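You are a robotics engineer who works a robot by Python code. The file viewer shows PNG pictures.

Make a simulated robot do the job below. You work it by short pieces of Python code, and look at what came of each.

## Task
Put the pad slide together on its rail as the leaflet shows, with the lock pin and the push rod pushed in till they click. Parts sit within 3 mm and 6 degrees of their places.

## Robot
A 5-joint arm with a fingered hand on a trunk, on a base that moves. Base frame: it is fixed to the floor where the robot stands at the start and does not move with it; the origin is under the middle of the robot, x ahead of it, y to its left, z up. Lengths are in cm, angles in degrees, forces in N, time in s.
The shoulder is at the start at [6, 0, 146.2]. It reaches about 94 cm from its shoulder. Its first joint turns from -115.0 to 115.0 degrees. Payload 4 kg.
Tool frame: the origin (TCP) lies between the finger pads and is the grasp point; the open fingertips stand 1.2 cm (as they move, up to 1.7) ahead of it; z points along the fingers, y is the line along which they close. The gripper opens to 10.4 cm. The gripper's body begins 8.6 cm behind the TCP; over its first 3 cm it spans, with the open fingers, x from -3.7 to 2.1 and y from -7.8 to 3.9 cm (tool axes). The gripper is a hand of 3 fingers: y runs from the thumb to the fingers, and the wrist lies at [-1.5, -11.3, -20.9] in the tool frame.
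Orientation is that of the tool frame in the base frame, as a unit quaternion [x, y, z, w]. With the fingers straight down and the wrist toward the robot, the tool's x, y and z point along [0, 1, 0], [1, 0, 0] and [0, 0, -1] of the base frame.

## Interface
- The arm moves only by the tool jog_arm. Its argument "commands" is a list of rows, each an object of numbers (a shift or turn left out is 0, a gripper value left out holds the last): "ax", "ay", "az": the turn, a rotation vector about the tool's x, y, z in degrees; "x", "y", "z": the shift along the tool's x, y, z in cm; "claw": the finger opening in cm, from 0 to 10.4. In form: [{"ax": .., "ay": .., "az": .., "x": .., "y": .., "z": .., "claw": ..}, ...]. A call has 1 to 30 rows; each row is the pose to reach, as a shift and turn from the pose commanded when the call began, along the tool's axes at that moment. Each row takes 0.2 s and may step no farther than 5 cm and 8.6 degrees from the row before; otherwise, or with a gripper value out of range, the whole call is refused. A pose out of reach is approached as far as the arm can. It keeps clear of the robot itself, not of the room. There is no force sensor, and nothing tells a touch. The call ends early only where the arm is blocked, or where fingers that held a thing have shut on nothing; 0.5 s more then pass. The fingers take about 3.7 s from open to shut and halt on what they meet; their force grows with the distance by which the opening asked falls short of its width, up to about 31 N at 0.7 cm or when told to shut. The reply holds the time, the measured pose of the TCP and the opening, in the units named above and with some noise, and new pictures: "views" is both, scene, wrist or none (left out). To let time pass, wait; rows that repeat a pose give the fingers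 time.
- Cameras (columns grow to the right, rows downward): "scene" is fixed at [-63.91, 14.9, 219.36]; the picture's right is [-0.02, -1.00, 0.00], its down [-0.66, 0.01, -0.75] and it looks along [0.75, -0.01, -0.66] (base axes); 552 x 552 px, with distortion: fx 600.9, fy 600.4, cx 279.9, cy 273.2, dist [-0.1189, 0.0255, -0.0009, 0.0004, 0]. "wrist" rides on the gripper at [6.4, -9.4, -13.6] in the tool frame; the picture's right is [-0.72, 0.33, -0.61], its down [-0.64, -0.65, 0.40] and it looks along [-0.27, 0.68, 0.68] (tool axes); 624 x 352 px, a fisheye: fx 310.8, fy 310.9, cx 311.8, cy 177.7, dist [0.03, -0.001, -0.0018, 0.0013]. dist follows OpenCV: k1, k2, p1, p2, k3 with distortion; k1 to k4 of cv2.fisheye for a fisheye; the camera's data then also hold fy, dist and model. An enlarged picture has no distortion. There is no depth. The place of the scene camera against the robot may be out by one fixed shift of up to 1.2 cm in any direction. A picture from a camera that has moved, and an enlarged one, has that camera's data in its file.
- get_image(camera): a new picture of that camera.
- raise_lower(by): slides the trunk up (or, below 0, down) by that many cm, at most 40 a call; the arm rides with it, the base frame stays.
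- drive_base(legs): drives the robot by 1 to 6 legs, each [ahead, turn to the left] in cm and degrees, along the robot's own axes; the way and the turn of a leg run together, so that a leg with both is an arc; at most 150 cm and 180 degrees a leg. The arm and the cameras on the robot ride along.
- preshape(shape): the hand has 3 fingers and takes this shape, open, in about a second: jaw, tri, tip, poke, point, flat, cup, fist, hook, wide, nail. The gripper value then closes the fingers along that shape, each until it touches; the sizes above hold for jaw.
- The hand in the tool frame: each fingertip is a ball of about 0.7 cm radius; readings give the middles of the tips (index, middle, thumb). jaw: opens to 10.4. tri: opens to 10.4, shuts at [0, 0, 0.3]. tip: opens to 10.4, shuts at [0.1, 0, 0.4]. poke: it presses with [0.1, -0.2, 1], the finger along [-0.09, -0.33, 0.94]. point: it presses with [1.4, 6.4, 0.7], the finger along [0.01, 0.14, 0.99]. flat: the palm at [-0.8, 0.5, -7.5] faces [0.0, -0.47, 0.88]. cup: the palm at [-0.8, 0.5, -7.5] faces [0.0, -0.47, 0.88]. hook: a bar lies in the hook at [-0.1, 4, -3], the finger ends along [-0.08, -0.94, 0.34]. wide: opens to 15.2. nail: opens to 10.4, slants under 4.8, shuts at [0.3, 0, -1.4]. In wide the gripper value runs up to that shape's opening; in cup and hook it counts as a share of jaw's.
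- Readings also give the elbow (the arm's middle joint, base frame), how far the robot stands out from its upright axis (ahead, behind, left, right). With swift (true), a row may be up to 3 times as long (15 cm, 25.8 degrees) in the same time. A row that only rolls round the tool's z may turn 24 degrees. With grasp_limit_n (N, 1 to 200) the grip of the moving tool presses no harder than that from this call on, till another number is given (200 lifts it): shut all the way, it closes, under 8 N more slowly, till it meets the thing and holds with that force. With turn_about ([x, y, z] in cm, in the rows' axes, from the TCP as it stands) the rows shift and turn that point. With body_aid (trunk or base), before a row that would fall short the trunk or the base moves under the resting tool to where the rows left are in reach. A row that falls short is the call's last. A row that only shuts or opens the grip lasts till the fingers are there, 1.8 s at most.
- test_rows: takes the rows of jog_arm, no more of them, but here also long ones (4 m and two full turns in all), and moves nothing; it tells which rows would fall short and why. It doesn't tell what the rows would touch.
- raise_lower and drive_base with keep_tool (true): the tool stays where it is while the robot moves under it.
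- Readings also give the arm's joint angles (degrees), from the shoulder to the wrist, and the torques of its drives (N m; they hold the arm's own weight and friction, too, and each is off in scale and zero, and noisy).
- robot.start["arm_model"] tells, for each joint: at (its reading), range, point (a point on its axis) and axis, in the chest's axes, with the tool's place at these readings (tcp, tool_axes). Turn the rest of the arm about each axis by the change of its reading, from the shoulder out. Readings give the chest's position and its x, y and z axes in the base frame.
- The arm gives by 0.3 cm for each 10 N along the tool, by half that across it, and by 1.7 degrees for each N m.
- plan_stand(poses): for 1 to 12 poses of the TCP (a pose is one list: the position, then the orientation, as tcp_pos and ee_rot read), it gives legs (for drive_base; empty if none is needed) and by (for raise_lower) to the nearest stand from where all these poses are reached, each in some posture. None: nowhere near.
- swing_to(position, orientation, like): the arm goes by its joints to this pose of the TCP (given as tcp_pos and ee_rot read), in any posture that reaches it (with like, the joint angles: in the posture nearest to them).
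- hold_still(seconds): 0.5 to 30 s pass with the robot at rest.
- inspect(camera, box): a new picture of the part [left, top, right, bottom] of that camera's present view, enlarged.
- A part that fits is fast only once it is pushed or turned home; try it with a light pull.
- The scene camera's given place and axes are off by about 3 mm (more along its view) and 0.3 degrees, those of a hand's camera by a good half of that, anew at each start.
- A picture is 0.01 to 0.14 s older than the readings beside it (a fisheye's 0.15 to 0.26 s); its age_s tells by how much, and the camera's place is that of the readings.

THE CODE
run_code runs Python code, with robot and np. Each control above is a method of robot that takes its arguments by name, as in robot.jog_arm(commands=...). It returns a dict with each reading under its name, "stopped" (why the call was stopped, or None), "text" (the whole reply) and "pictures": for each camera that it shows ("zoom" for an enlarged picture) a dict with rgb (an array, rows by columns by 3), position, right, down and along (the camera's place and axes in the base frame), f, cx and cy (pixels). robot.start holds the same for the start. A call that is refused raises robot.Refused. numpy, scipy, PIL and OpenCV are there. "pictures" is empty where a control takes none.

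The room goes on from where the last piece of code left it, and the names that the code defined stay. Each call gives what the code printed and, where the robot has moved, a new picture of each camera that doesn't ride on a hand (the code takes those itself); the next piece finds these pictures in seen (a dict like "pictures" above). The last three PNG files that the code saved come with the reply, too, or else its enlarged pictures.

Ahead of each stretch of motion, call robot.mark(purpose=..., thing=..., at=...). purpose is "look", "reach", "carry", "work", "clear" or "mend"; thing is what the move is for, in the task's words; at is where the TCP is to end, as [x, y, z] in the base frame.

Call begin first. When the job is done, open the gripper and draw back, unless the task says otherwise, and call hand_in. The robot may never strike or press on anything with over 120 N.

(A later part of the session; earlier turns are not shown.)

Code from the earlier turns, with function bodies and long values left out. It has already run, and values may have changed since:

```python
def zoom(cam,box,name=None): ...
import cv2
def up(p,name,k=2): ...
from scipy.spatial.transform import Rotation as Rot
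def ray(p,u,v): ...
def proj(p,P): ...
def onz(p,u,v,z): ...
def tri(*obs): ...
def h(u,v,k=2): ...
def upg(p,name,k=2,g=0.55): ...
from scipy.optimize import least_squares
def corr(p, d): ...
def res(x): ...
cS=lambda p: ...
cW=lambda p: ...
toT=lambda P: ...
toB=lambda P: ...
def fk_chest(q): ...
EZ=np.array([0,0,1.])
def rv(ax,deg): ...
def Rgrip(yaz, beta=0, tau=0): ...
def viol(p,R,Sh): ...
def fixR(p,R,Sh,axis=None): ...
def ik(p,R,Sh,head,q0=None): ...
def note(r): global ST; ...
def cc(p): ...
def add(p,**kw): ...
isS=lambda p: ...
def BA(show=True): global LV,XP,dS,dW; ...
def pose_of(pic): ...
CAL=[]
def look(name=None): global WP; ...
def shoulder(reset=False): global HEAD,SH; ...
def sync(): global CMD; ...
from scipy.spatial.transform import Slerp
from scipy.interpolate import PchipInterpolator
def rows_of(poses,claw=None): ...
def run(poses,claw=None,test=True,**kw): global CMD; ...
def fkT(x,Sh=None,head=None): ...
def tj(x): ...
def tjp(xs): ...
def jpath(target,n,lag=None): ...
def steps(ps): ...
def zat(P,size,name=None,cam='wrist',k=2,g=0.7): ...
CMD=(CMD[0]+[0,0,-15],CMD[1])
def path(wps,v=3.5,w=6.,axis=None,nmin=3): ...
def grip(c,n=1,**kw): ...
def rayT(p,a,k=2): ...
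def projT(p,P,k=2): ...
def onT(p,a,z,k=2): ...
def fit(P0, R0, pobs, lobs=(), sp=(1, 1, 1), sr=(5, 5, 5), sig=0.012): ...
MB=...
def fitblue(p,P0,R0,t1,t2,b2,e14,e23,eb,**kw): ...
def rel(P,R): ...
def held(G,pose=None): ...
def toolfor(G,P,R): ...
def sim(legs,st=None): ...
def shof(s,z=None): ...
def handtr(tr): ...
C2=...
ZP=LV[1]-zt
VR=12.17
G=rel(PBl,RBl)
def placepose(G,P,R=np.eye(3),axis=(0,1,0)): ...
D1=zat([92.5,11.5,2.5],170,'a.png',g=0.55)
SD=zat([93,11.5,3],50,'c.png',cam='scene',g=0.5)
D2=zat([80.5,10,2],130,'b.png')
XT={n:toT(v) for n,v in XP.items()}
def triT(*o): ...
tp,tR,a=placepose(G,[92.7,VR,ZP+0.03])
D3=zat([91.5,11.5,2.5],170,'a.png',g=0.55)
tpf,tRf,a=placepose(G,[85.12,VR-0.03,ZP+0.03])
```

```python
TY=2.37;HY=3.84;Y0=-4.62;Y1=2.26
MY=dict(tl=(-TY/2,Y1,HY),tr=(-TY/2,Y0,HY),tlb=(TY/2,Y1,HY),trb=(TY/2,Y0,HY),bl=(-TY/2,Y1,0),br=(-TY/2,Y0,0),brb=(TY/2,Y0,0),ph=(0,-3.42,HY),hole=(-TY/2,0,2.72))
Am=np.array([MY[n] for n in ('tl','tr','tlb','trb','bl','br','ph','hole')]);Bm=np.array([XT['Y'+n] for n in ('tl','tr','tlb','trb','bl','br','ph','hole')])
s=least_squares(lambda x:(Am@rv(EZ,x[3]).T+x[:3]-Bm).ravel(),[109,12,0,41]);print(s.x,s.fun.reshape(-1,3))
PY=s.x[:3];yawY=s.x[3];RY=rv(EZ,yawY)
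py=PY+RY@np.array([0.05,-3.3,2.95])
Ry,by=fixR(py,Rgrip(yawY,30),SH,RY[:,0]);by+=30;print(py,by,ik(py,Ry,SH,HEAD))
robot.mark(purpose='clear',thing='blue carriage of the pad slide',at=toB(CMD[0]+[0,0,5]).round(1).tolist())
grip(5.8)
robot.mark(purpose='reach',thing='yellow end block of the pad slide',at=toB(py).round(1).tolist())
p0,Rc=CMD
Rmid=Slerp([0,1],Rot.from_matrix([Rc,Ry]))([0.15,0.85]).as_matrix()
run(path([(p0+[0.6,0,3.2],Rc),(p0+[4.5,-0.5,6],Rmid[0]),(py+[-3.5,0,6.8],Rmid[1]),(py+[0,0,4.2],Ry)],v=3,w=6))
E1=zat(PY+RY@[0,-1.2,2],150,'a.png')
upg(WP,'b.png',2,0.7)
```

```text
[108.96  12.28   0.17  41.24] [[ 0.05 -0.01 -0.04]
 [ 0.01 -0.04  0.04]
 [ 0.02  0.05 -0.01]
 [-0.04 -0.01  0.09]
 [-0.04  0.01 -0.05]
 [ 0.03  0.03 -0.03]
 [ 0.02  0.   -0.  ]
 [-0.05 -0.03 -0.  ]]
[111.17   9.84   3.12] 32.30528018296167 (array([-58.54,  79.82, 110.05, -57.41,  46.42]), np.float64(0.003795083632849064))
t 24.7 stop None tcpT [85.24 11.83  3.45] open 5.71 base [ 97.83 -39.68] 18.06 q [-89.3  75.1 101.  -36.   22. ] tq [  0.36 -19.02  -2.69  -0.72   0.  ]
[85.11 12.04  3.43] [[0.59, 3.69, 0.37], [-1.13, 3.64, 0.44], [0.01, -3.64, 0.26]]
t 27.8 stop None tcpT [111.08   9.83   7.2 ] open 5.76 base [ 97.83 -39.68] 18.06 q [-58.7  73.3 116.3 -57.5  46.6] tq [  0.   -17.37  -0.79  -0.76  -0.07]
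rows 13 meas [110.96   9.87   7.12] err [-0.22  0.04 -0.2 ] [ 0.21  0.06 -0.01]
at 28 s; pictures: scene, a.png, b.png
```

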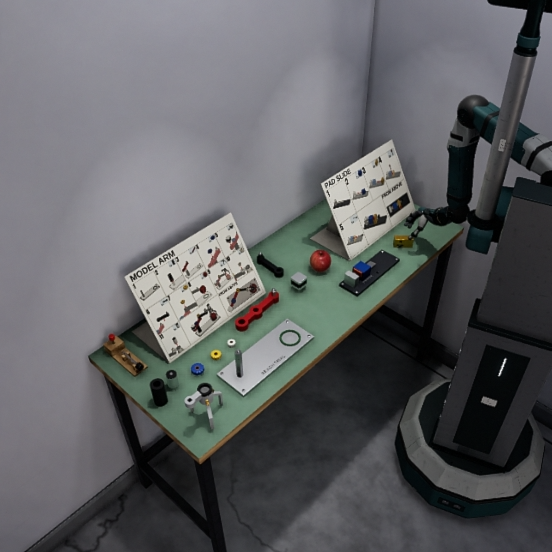

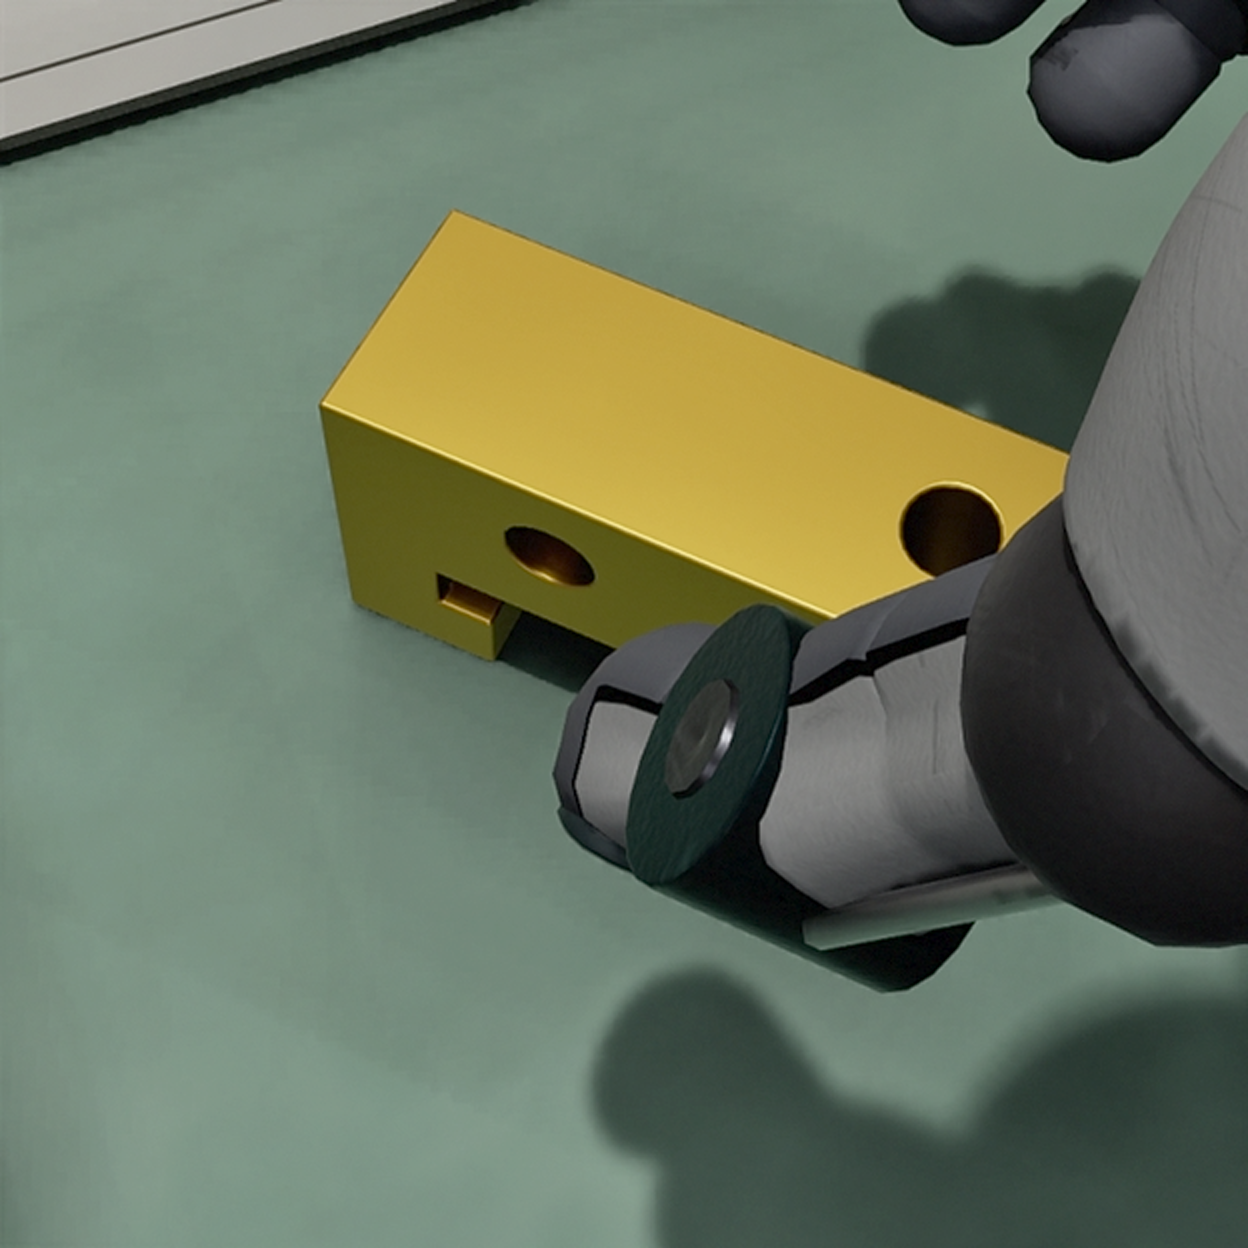

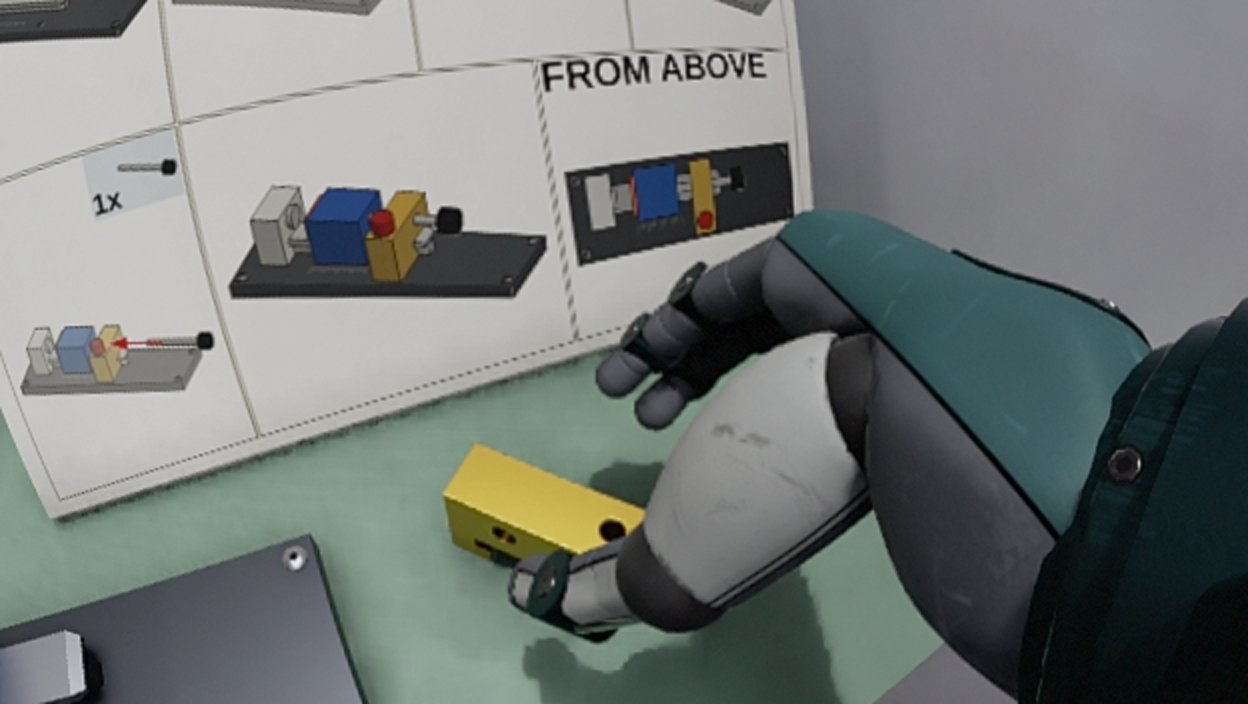

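```python
def fityel(p,P0,R0,pt,ln=(),extra=(),**kw):
    return fit(P0,R0,[(p,a,MY[n]) for n,a in pt.items()]+[(q,a,MY[n]) for q,n,a in extra],[(p,a,MY[m],MY[n]) for a,m,n in ln],**kw)
fityel(E1,PY,RY,dict(tl=(319,404),tlb=(454,208),bl=(353,602),hole=(549,556),ph=(951,533)),[((1068,454),'tlb','trb'),((835,617),'tl','tr')])
L1=zoom('wrist',[278,62,402,142]);upg(L1,'a.png')
L2=zoom('wrist',[110,80,240,160]);upg(L2,'b.png')
SD4=zat([86,11.5,3],55,'c.png',cam='scene',g=0.5)
```

```text
fit [109.46  12.35   0.06] rpy [-0.42  0.53 40.26] maxres 1.6 sd [0.01 0.03 0.04 0.25 0.22 0.18]
at 28 s; pictures: a.png, b.png, c.png
```

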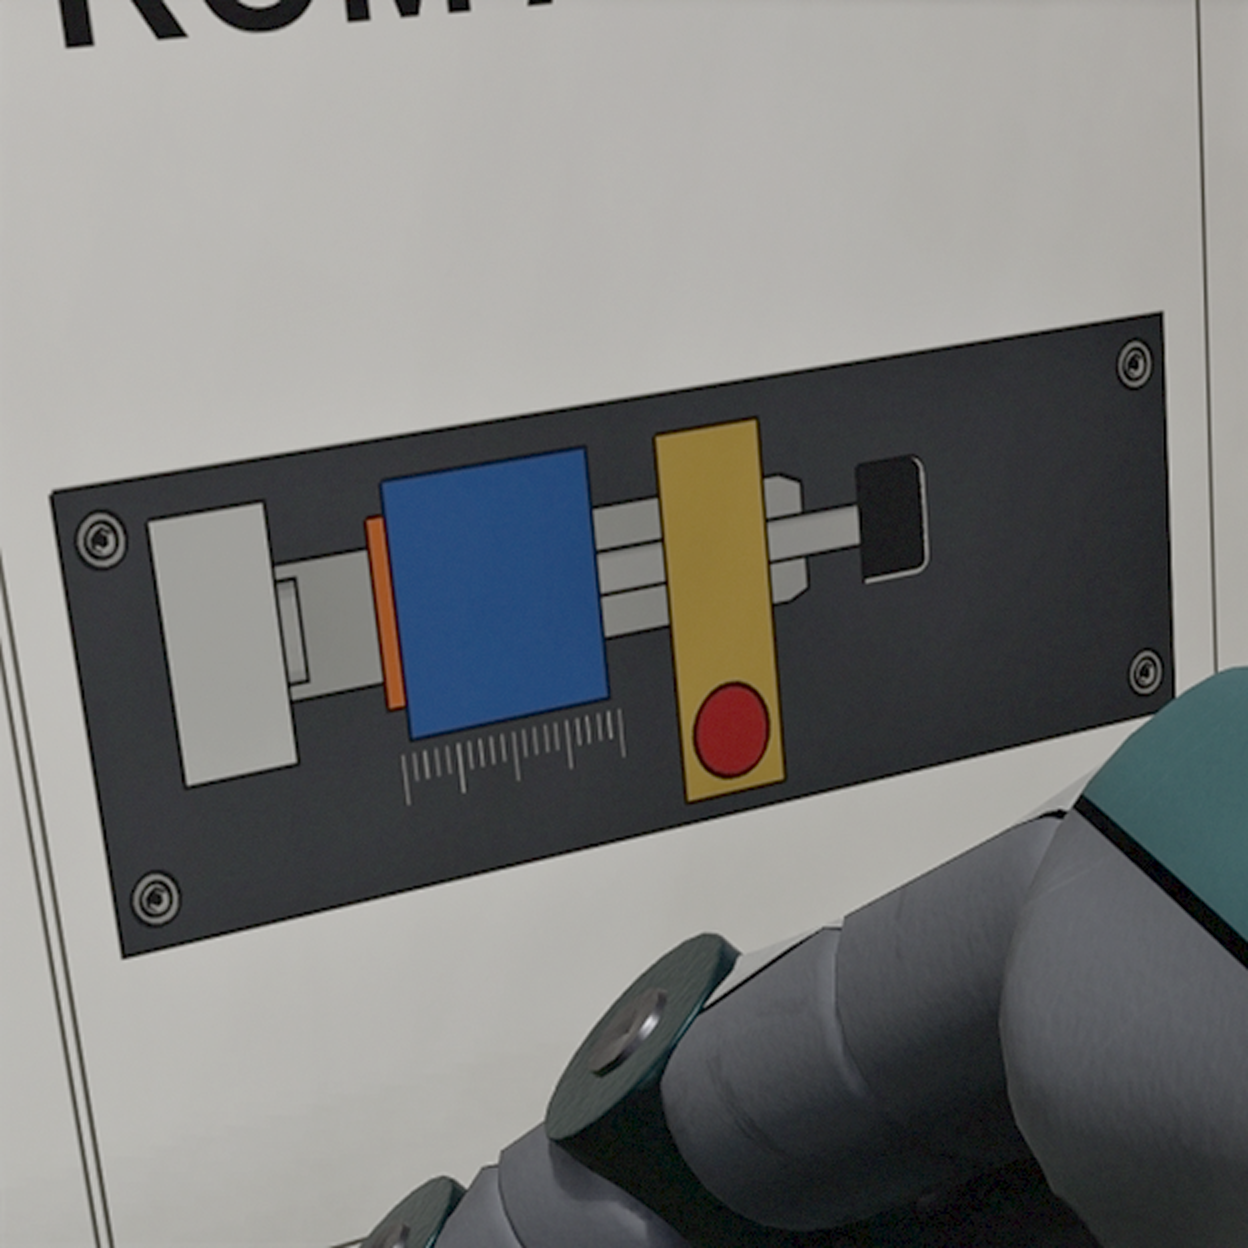

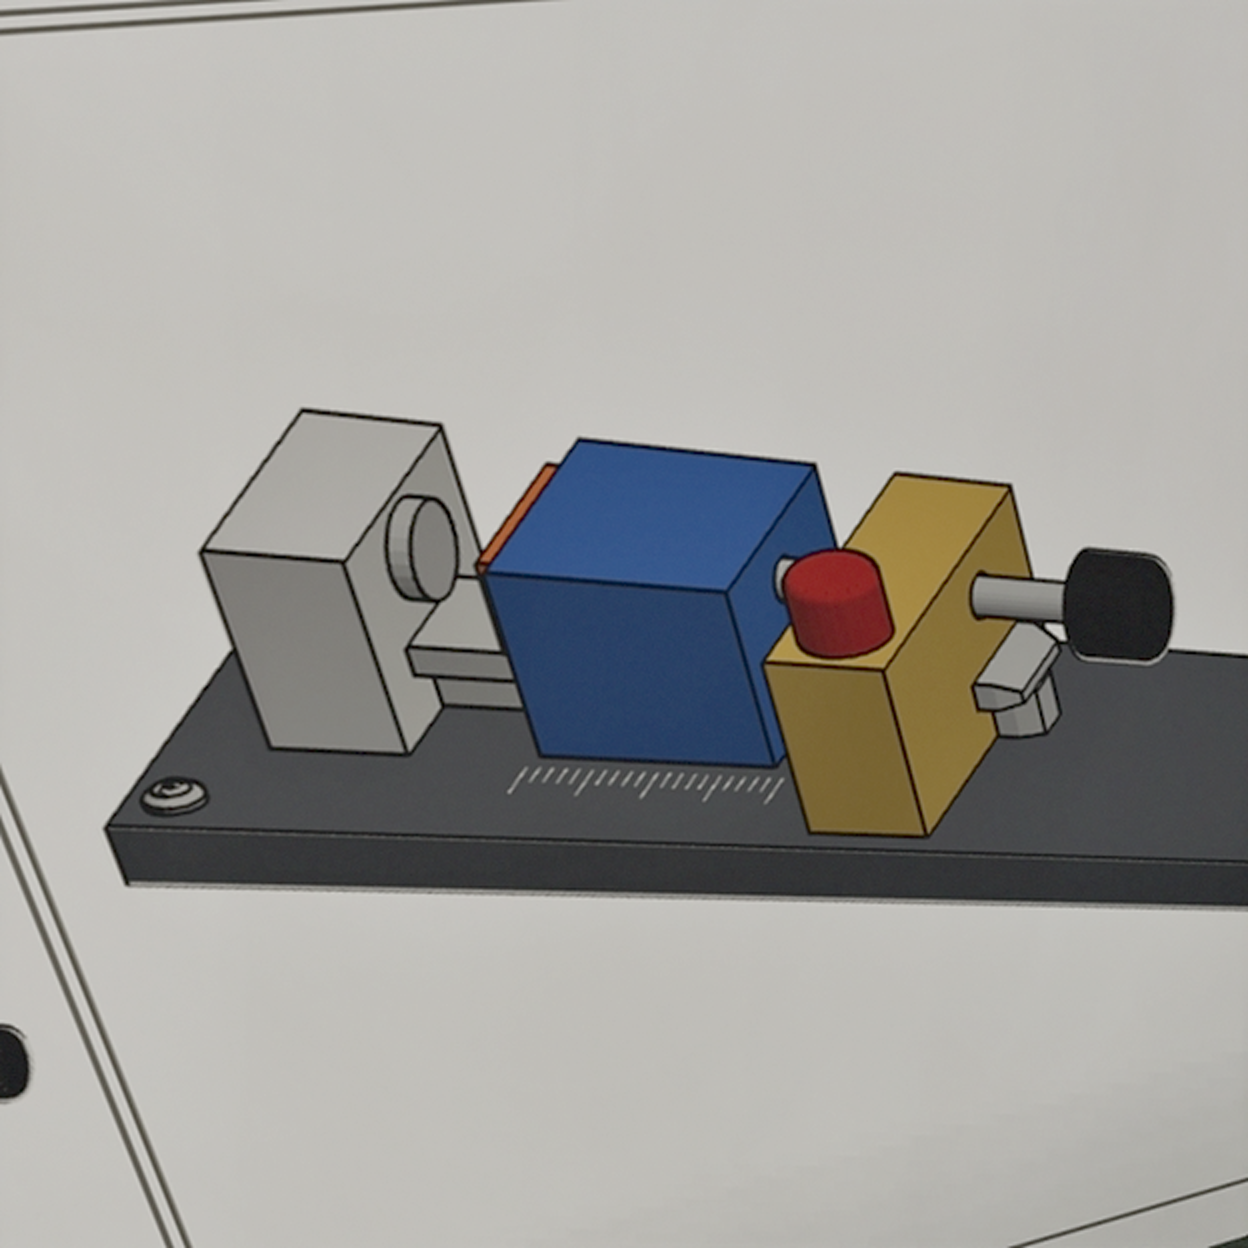

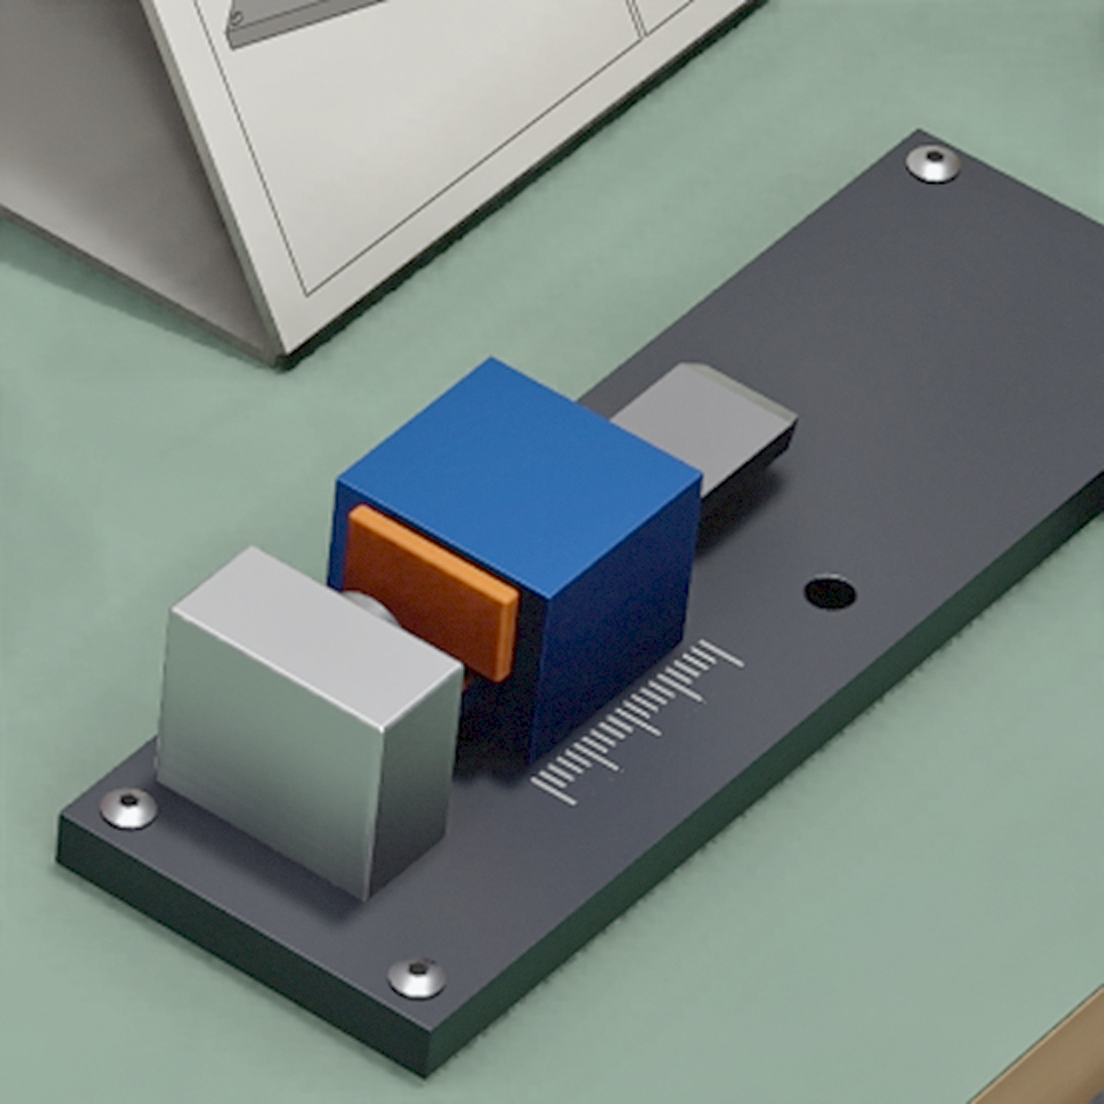

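```python
Hh=cv2.getPerspectiveTransform(np.float32([(156,898),(1145,672),(1134,364),(101,540)]),np.float32([XT[n][:2] for n in ('screwFL','screwFR','screwBR','screwBL')]))
for n,a in dict(anvFR=(298,764),blueFL=(411,740),blueFR=(609,697),blueBL=(381,482),yFL=(688,803),yFR=(786,780),yBL=(654,436),pin=(732,729),pinL=(695,735),pinR=(769,722),knobFL=(864,580),knobFR=(925,560),knobBL=(856,463),pad=(387,711),button=(308,681),sc0=(403,756),rod1=(767,521),rod2=(770,565),railend=(807,588),railch=(789,602)).items():
    print(n,cv2.perspectiveTransform(np.float32([[a]]),Hh)[0,0],end='; ')
def path(wps,v=3.5,w=6.,axis=None,tail=(0.5,0.12,0.01)):
    P=np.array([CMD[0]]+[a[0] for a in wps],float);Rs=Rot.from_matrix([CMD[1]]+[a[1] for a in wps])
    d=np.maximum(np.maximum(np.linalg.norm(np.diff(P,axis=0),axis=1)/v,np.degrees((Rs[:-1].inv()*Rs[1:]).magnitude())/w),1e-3)
    s=np.r_[0,np.cumsum(d)];n=max(0,int(np.ceil(s[-1]-0.6-sum(tail))))
    sp=np.r_[0.6,np.ones(n),tail]
    ss=np.clip(np.cumsum(sp)/sp.sum()*s[-1],0,s[-1]);Pi=PchipInterpolator(s,P)(ss);Ri=Slerp(s,Rs)(ss).as_matrix()
    return [(p,fixR(p,R,SH,(R[:,1] if isinstance(axis,str) else axis))[0]) for p,R in zip(Pi,Ri)]
print()
run(path([(py+[0.15,-0.03,0.12],Ry)],v=1.8,axis='y'),claw=4.8)
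E2=zat(PY+RY@[0,-1.2,2],170,'a.png')
SE=zat(py,45,'c.png',cam='scene',g=0.5)
```

```text
anvFR [80.58  9.84]; blueFL [82.96  9.85]; blueFR [87.36  9.87]; blueBL [83.   14.41]; yFL [88.94  7.55]; yFR [91.32  7.56]; yBL [88.93 14.42]; pin [90.13  8.78]; pinL [89.25  8.82]; pinR [91.02  8.75]; knobFL [93.59 11.08]; knobFR [95.14 11.23]; knobBL [93.59 13.3 ]; pad [82.54 10.45]; button [81.01 11.25]; sc0 [82.75  9.59]; rod1 [91.36 12.53]; rod2 [91.35 11.71]; railend [92.19 11.14]; railch [91.73 10.95]; 
t 29.0 stop None tcpT [111.29   9.85   3.2 ] open 4.72 base [ 97.83 -39.68] 18.06 q [-58.4  79.9 110.3 -57.8  46. ] tq [  0.38 -17.92  -1.02  -0.85  -0.1 ]
rows 6 meas [111.32   9.83   3.25] err [-0.    0.02  0.01] [ 0.1  -0.22 -0.  ]
at 29 s; pictures: scene, a.png, c.png
```

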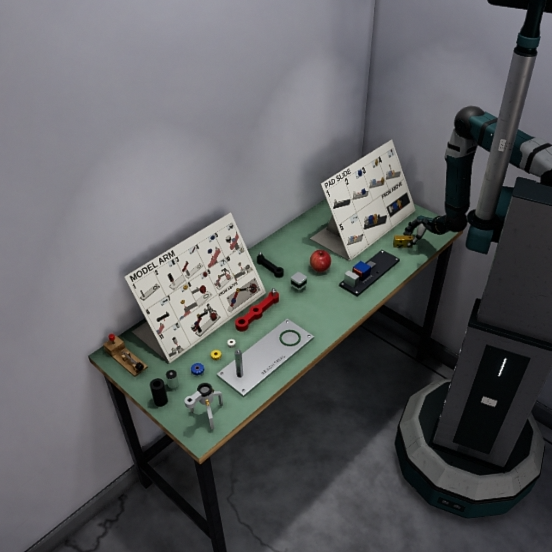

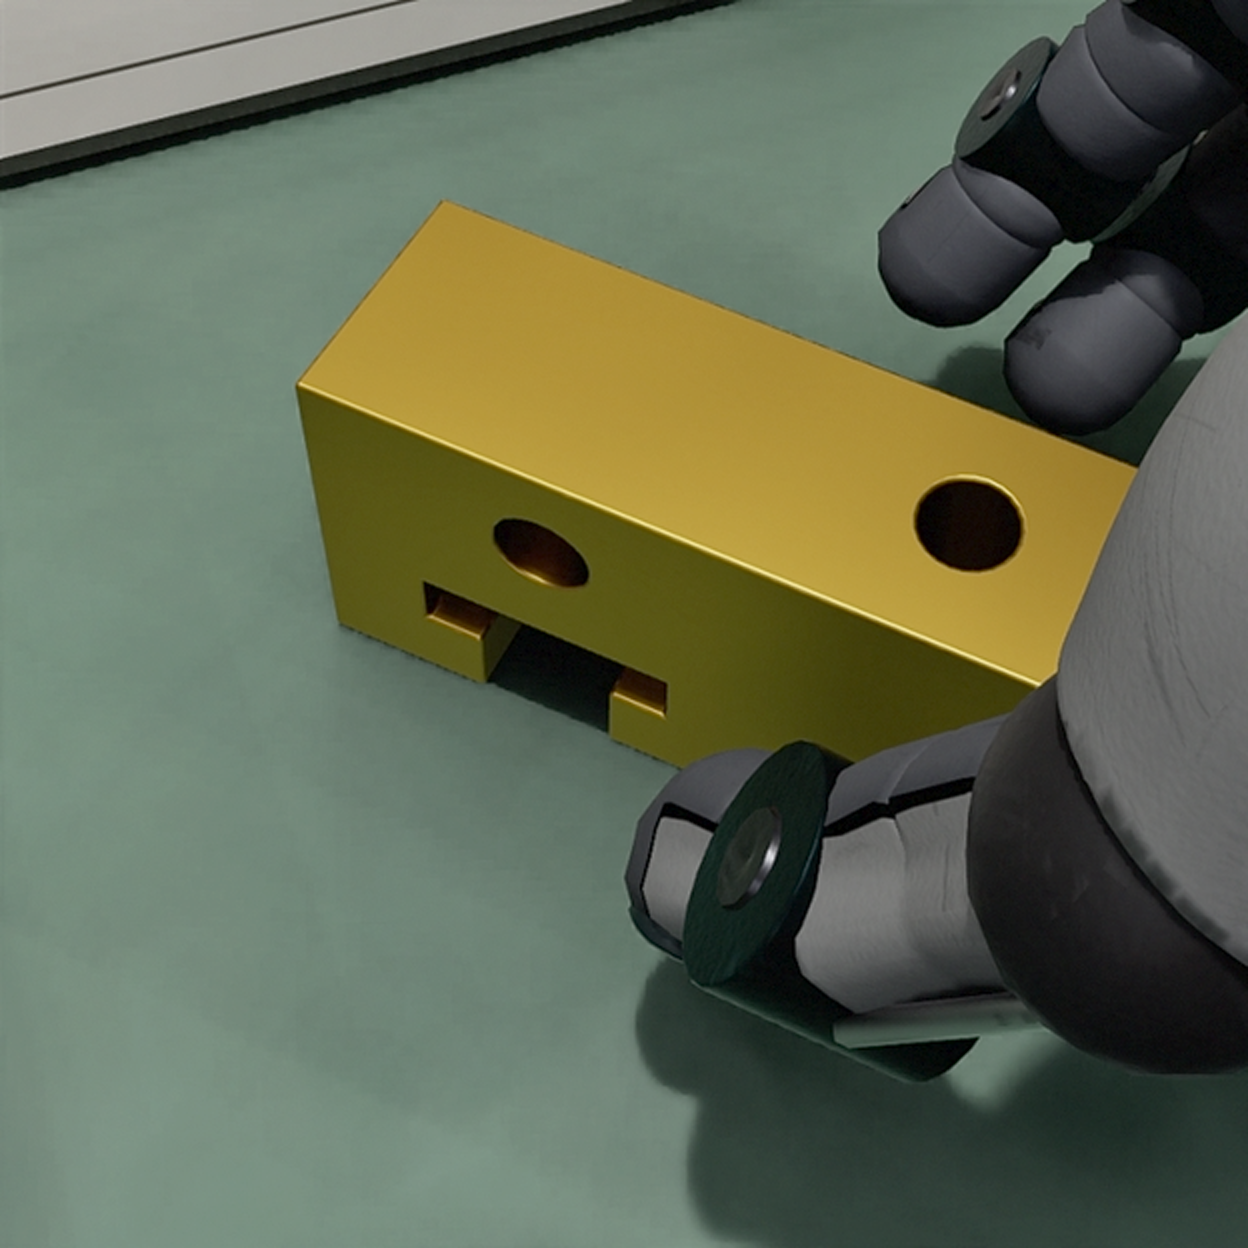

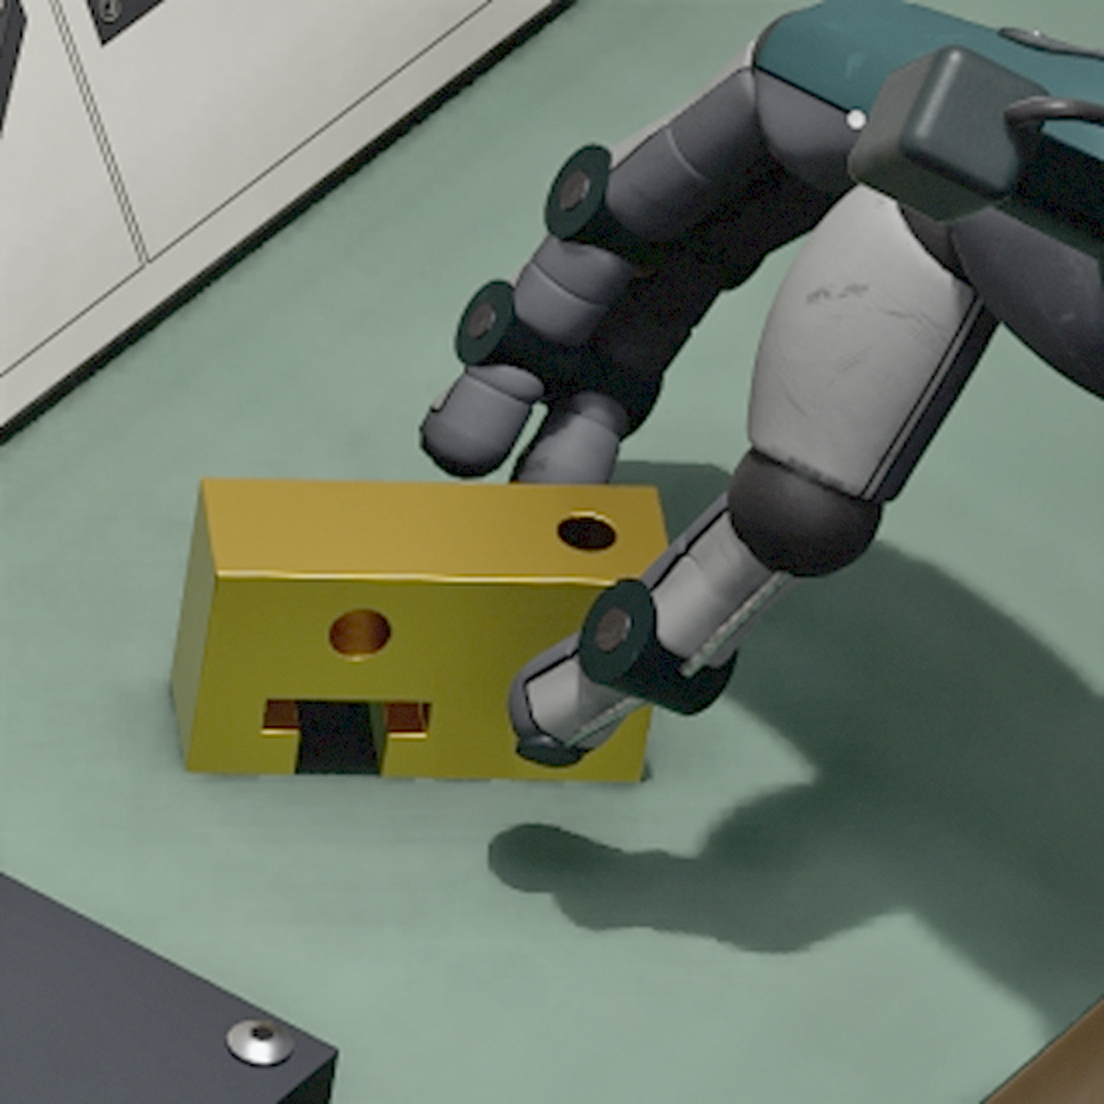

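```python
TY=2.39;Y1=2.28;Y0=-4.58;HY=3.87
MY=dict(tl=(-TY/2,Y1,HY),tr=(-TY/2,Y0,HY),tlb=(TY/2,Y1,HY),trb=(TY/2,Y0,HY),bl=(-TY/2,Y1,0),br=(-TY/2,Y0,0),brb=(TY/2,Y0,0),ph=(0,-3.38,HY),hole=(-TY/2,0,2.72))
PY2,RY2=fityel(E2,PY,RY,dict(tl=(296,384),tlb=(443,198),bl=(339,624),hole=(541,552),ph=(969,523)),[((1138,467),'tlb','trb'),((1040,685),'tl','tr'),((680,768),'bl','br')],
 extra=[(SE,'tl',(217,573)),(SE,'tlb',(202,477)),(SE,'trb',(657,487)),(SE,'bl',(187,771)),(SE,'br',(641,781)),(SE,'hole',(359,634)),(SE,'ph',(587,531))],sr=(.1,.1,5))
def tipsT():
    p,R=pose_of(WP);return np.array(ST['fingertips'])@R.T+p
print((tipsT()-PY2)@RY2)
def onplane(p,a,P,n):
    o,d=rayT(p,a);return o+d*((P-o)@n)/(d@n)
for a in [(424,580),(427,615),(481,638),(485,683),(667,681),(665,715),(611,693),(610,738),(541,552),(493,532),(589,572)]:
    print(RY2.T@(onplane(E2,a,PY2+RY2@MY['tl'],RY2[:,0])-PY2),end=' ')
print(projT(E2,tipsT()),projT(SE,tipsT()))
```

```text
fit [109.55  12.55  -0.22] rpy [ 0.1   0.22 40.77] maxres 4.6 sd [0.01 0.01 0.02 0.09 0.09 0.11]
[[ 2.65 -2.46  3.45]
 [ 2.69 -3.96  2.65]
 [-3.67 -3.07  3.24]]
[-1.19  1.23  1.49] [-1.19  1.24  0.85] [-1.19  0.66  0.84] [-1.19  0.65 -0.02] [-1.19 -1.27  1.48] [-1.19 -1.27  0.83] [-1.19 -0.71  0.83] [-1.19 -0.71 -0.07] [-1.19 -0.01  2.81] [-1.19  0.46  2.82] [-1.19 -0.48  2.81] [[ 960.26  299.86]
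 [1090.54  400.59]
 [ 743.38  924.39]] [[502.17 438.51]
 [592.49 480.23]
 [592.16 709.78]]
at 29 s; pictures: none, as the robot has not moved
```

```python
E3=zat([99,14,1.3],130,'a.png')
print(projT(E3,[XT['pBR'],XT['screwBR']]))
print([onT(SE,a,z) for a,z in [((217,573),4.0),((202,477),4.0),((657,487),4.0),((187,771),.15),((641,781),.15),((261,1033),1.54)]])
print([onT(E2,a,z) for a,z in [((296,384),4.0),((443,198),4.0),((339,624),.15),((969,523),4.0)]])
print([XT[n] for n in ('Ytl','Ytlb','Ybl','Yph')])
print(np.array(CAL))
upg(WP,'b.png',2,.7)
```

```text
[[1048.17  356.27]
 [ 970.65  430.68]]
[array([106.61,  13.23,   4.  ]), array([108.39,  14.74,   4.  ]), array([112.84,   9.53,   4.  ]), array([106.62,  13.21,   0.15]), array([111.09,   7.99,   0.15]), array([100.8 ,   8.04,   1.54])]
[array([107.11,  13.29,   4.  ]), array([108.9 ,  14.83,   4.  ]), array([107.11,  13.25,   0.15]), array([111.68,   9.76,   4.  ])]
[array([106.53,  13.22,   4.05]), array([108.34,  14.72,   4.02]), array([106.62,  13.19,   0.22]), array([111.2 ,   9.71,   4.02])]
[[ 4.4  -0.2  -0.07 -0.17 -0.09 -0.06  0.  ]
 [ 7.2  -0.13 -0.07  0.05 -0.08  0.02 -0.12]
 [ 9.6  -0.11 -0.03  0.05 -0.02  0.03 -0.09]
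 [10.9  -0.   -0.08  0.02  0.   -0.14 -0.1 ]
 [13.1  -0.02 -0.08  0.02  0.05 -0.13 -0.16]
 [14.4   0.18  0.01  0.21 -0.19 -0.04 -0.05]
 [18.3  -0.06 -0.    0.13 -0.08 -0.05  0.07]
 [19.6   0.09 -0.06 -0.06  0.01 -0.   -0.2 ]
 [21.1   0.09 -0.1  -0.   -0.14  0.12 -0.1 ]
 [23.6   0.02  0.05  0.1  -0.09 -0.2  -0.07]
 [24.7  -0.12 -0.21 -0.06 -0.15 -0.05  0.1 ]
 [27.8  -0.05  0.07 -0.13 -0.16  0.04 -0.1 ]
 [29.    0.   -0.01  0.06  0.08  0.11 -0.16]]
at 29 s; pictures: a.png, b.png
```

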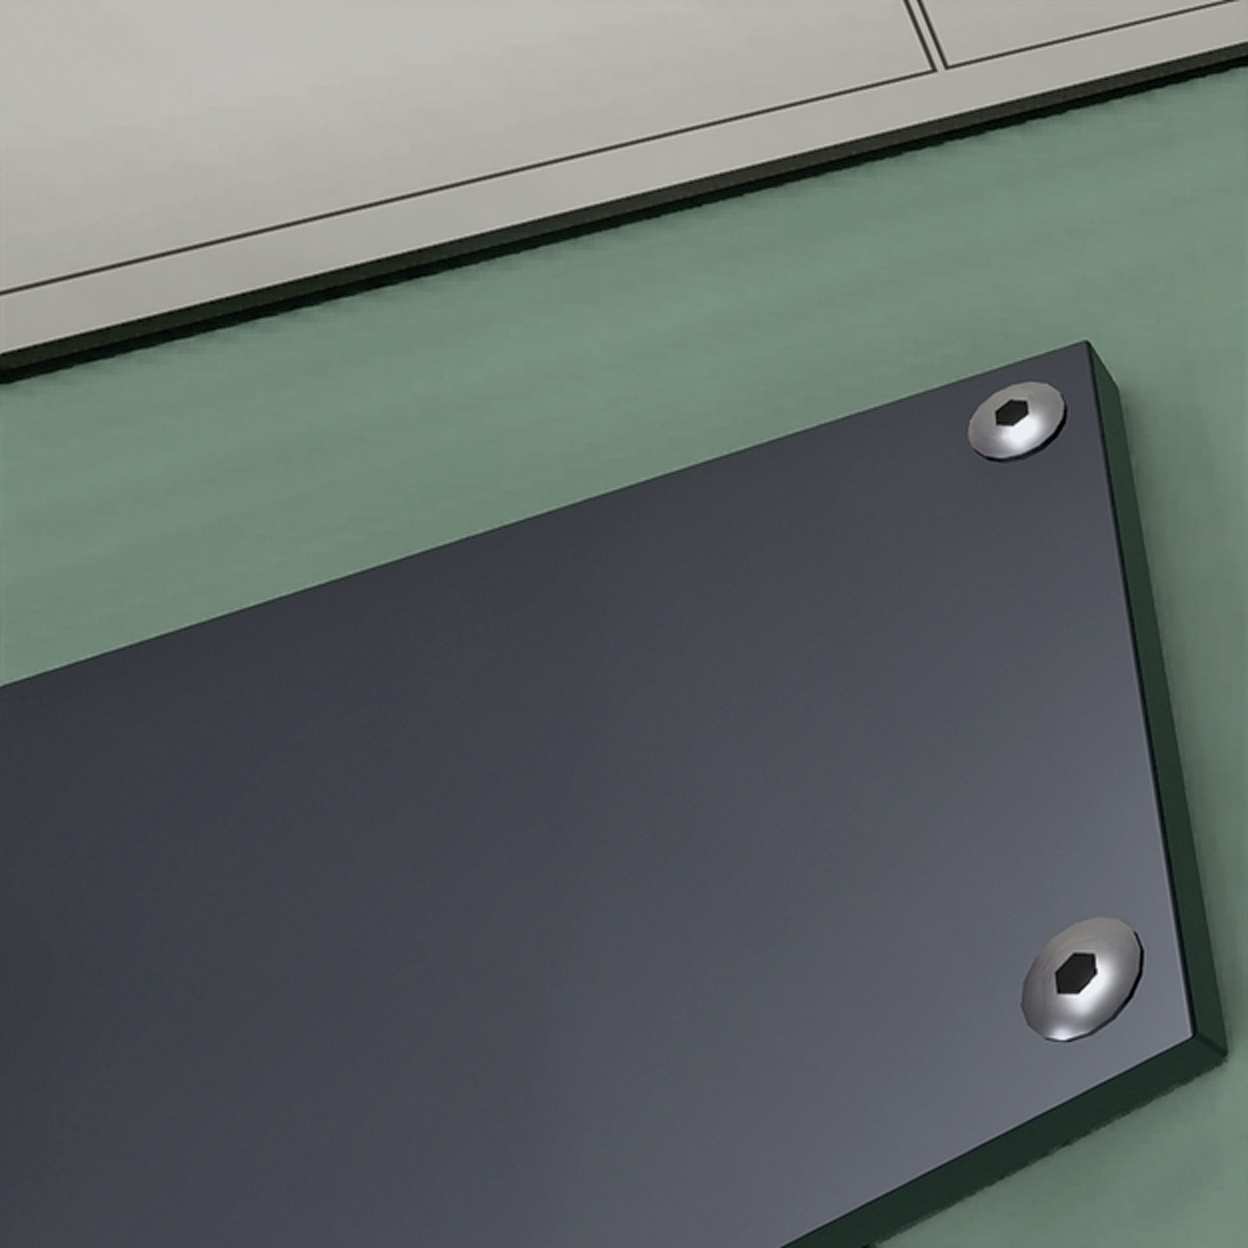

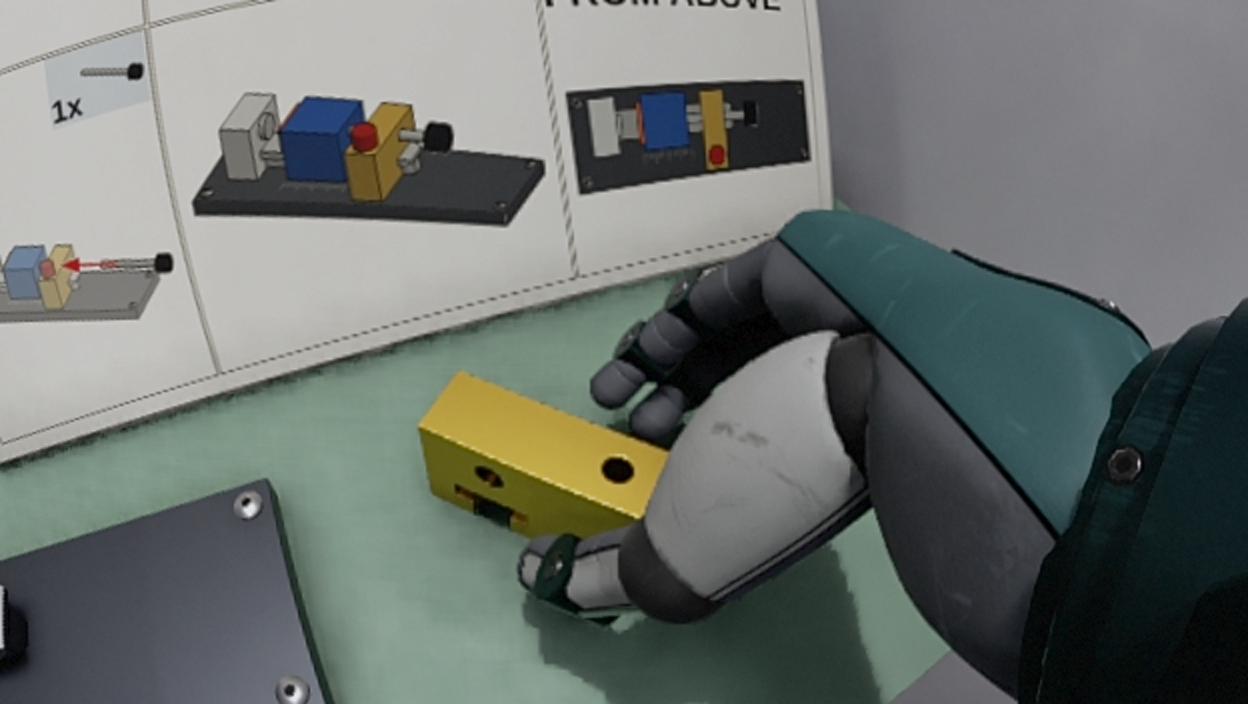

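```python
MY['hole']=(-TY/2,0,2.8);MY.update(s1=(-TY/2,1.25,1.48),s2=(-TY/2,-1.25,1.48))
PY2,RY2=fityel(E2,PY,RY,dict(tl=(296,384),tlb=(443,198),bl=(339,624),hole=(541,552),ph=(969,523),s1=(424,580),s2=(667,681)),[((1138,467),'tlb','trb'),((1040,685),'tl','tr'),((680,768),'bl','br')],sr=(.3,.3,5))
print((tipsT()-PY2)@RY2,[onT(E3,a,z)-XT[n] for n,a,z in [('pBR',(1088,340),1.25),('screwBR',(1012,413),1.52),('pFR',(1194,1035),1.25),('screwFR',(1076,973),1.53)]])
p=CMD[0]+[0.33,-0.02,-0.05];R_=fixR(p,rv(EZ,-0.4)@CMD[1],SH,CMD[1][:,1])[0]
rows=rows_of([(p,R_),(p,R_)],[3.8,0])
note(robot.jog_arm(commands=rows,grasp_limit_n=22));CMD=(p,R_);shoulder();print(look()[0],ST['fingertips'])
E4=zat(PY+RY@[0,-1.2,2],170,'a.png')
SE2=zat(py,45,'c.png',cam='scene',g=0.5)
```

```text
fit [109.5   12.36   0.06] rpy [-0.12  0.19 40.49] maxres 1.8 sd [0.01 0.02 0.03 0.17 0.16 0.15]
[[ 2.81 -2.35  3.16]
 [ 2.86 -3.84  2.36]
 [-3.51 -2.99  2.95]] [array([0.43, 0.04, 0.02]), array([0.42, 0.04, 0.02]), array([0.39, 0.02, 0.01]), array([0.41, 0.04, 0.  ])]
t 31.1 stop None tcpT [111.56   9.55   3.2 ] open 1.62 base [ 97.83 -39.68] 18.06 q [-58.1  79.9 110.2 -57.8  46.1] tq [  0.51 -17.41  -0.28  -0.75  -0.04]
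[111.53   9.81   3.2 ] [[0.57, 1.2, 0.44], [-1.06, 1.11, 0.35], [-0.01, -2.16, 0.25]]
at 31 s; pictures: scene, a.png, c.png
```

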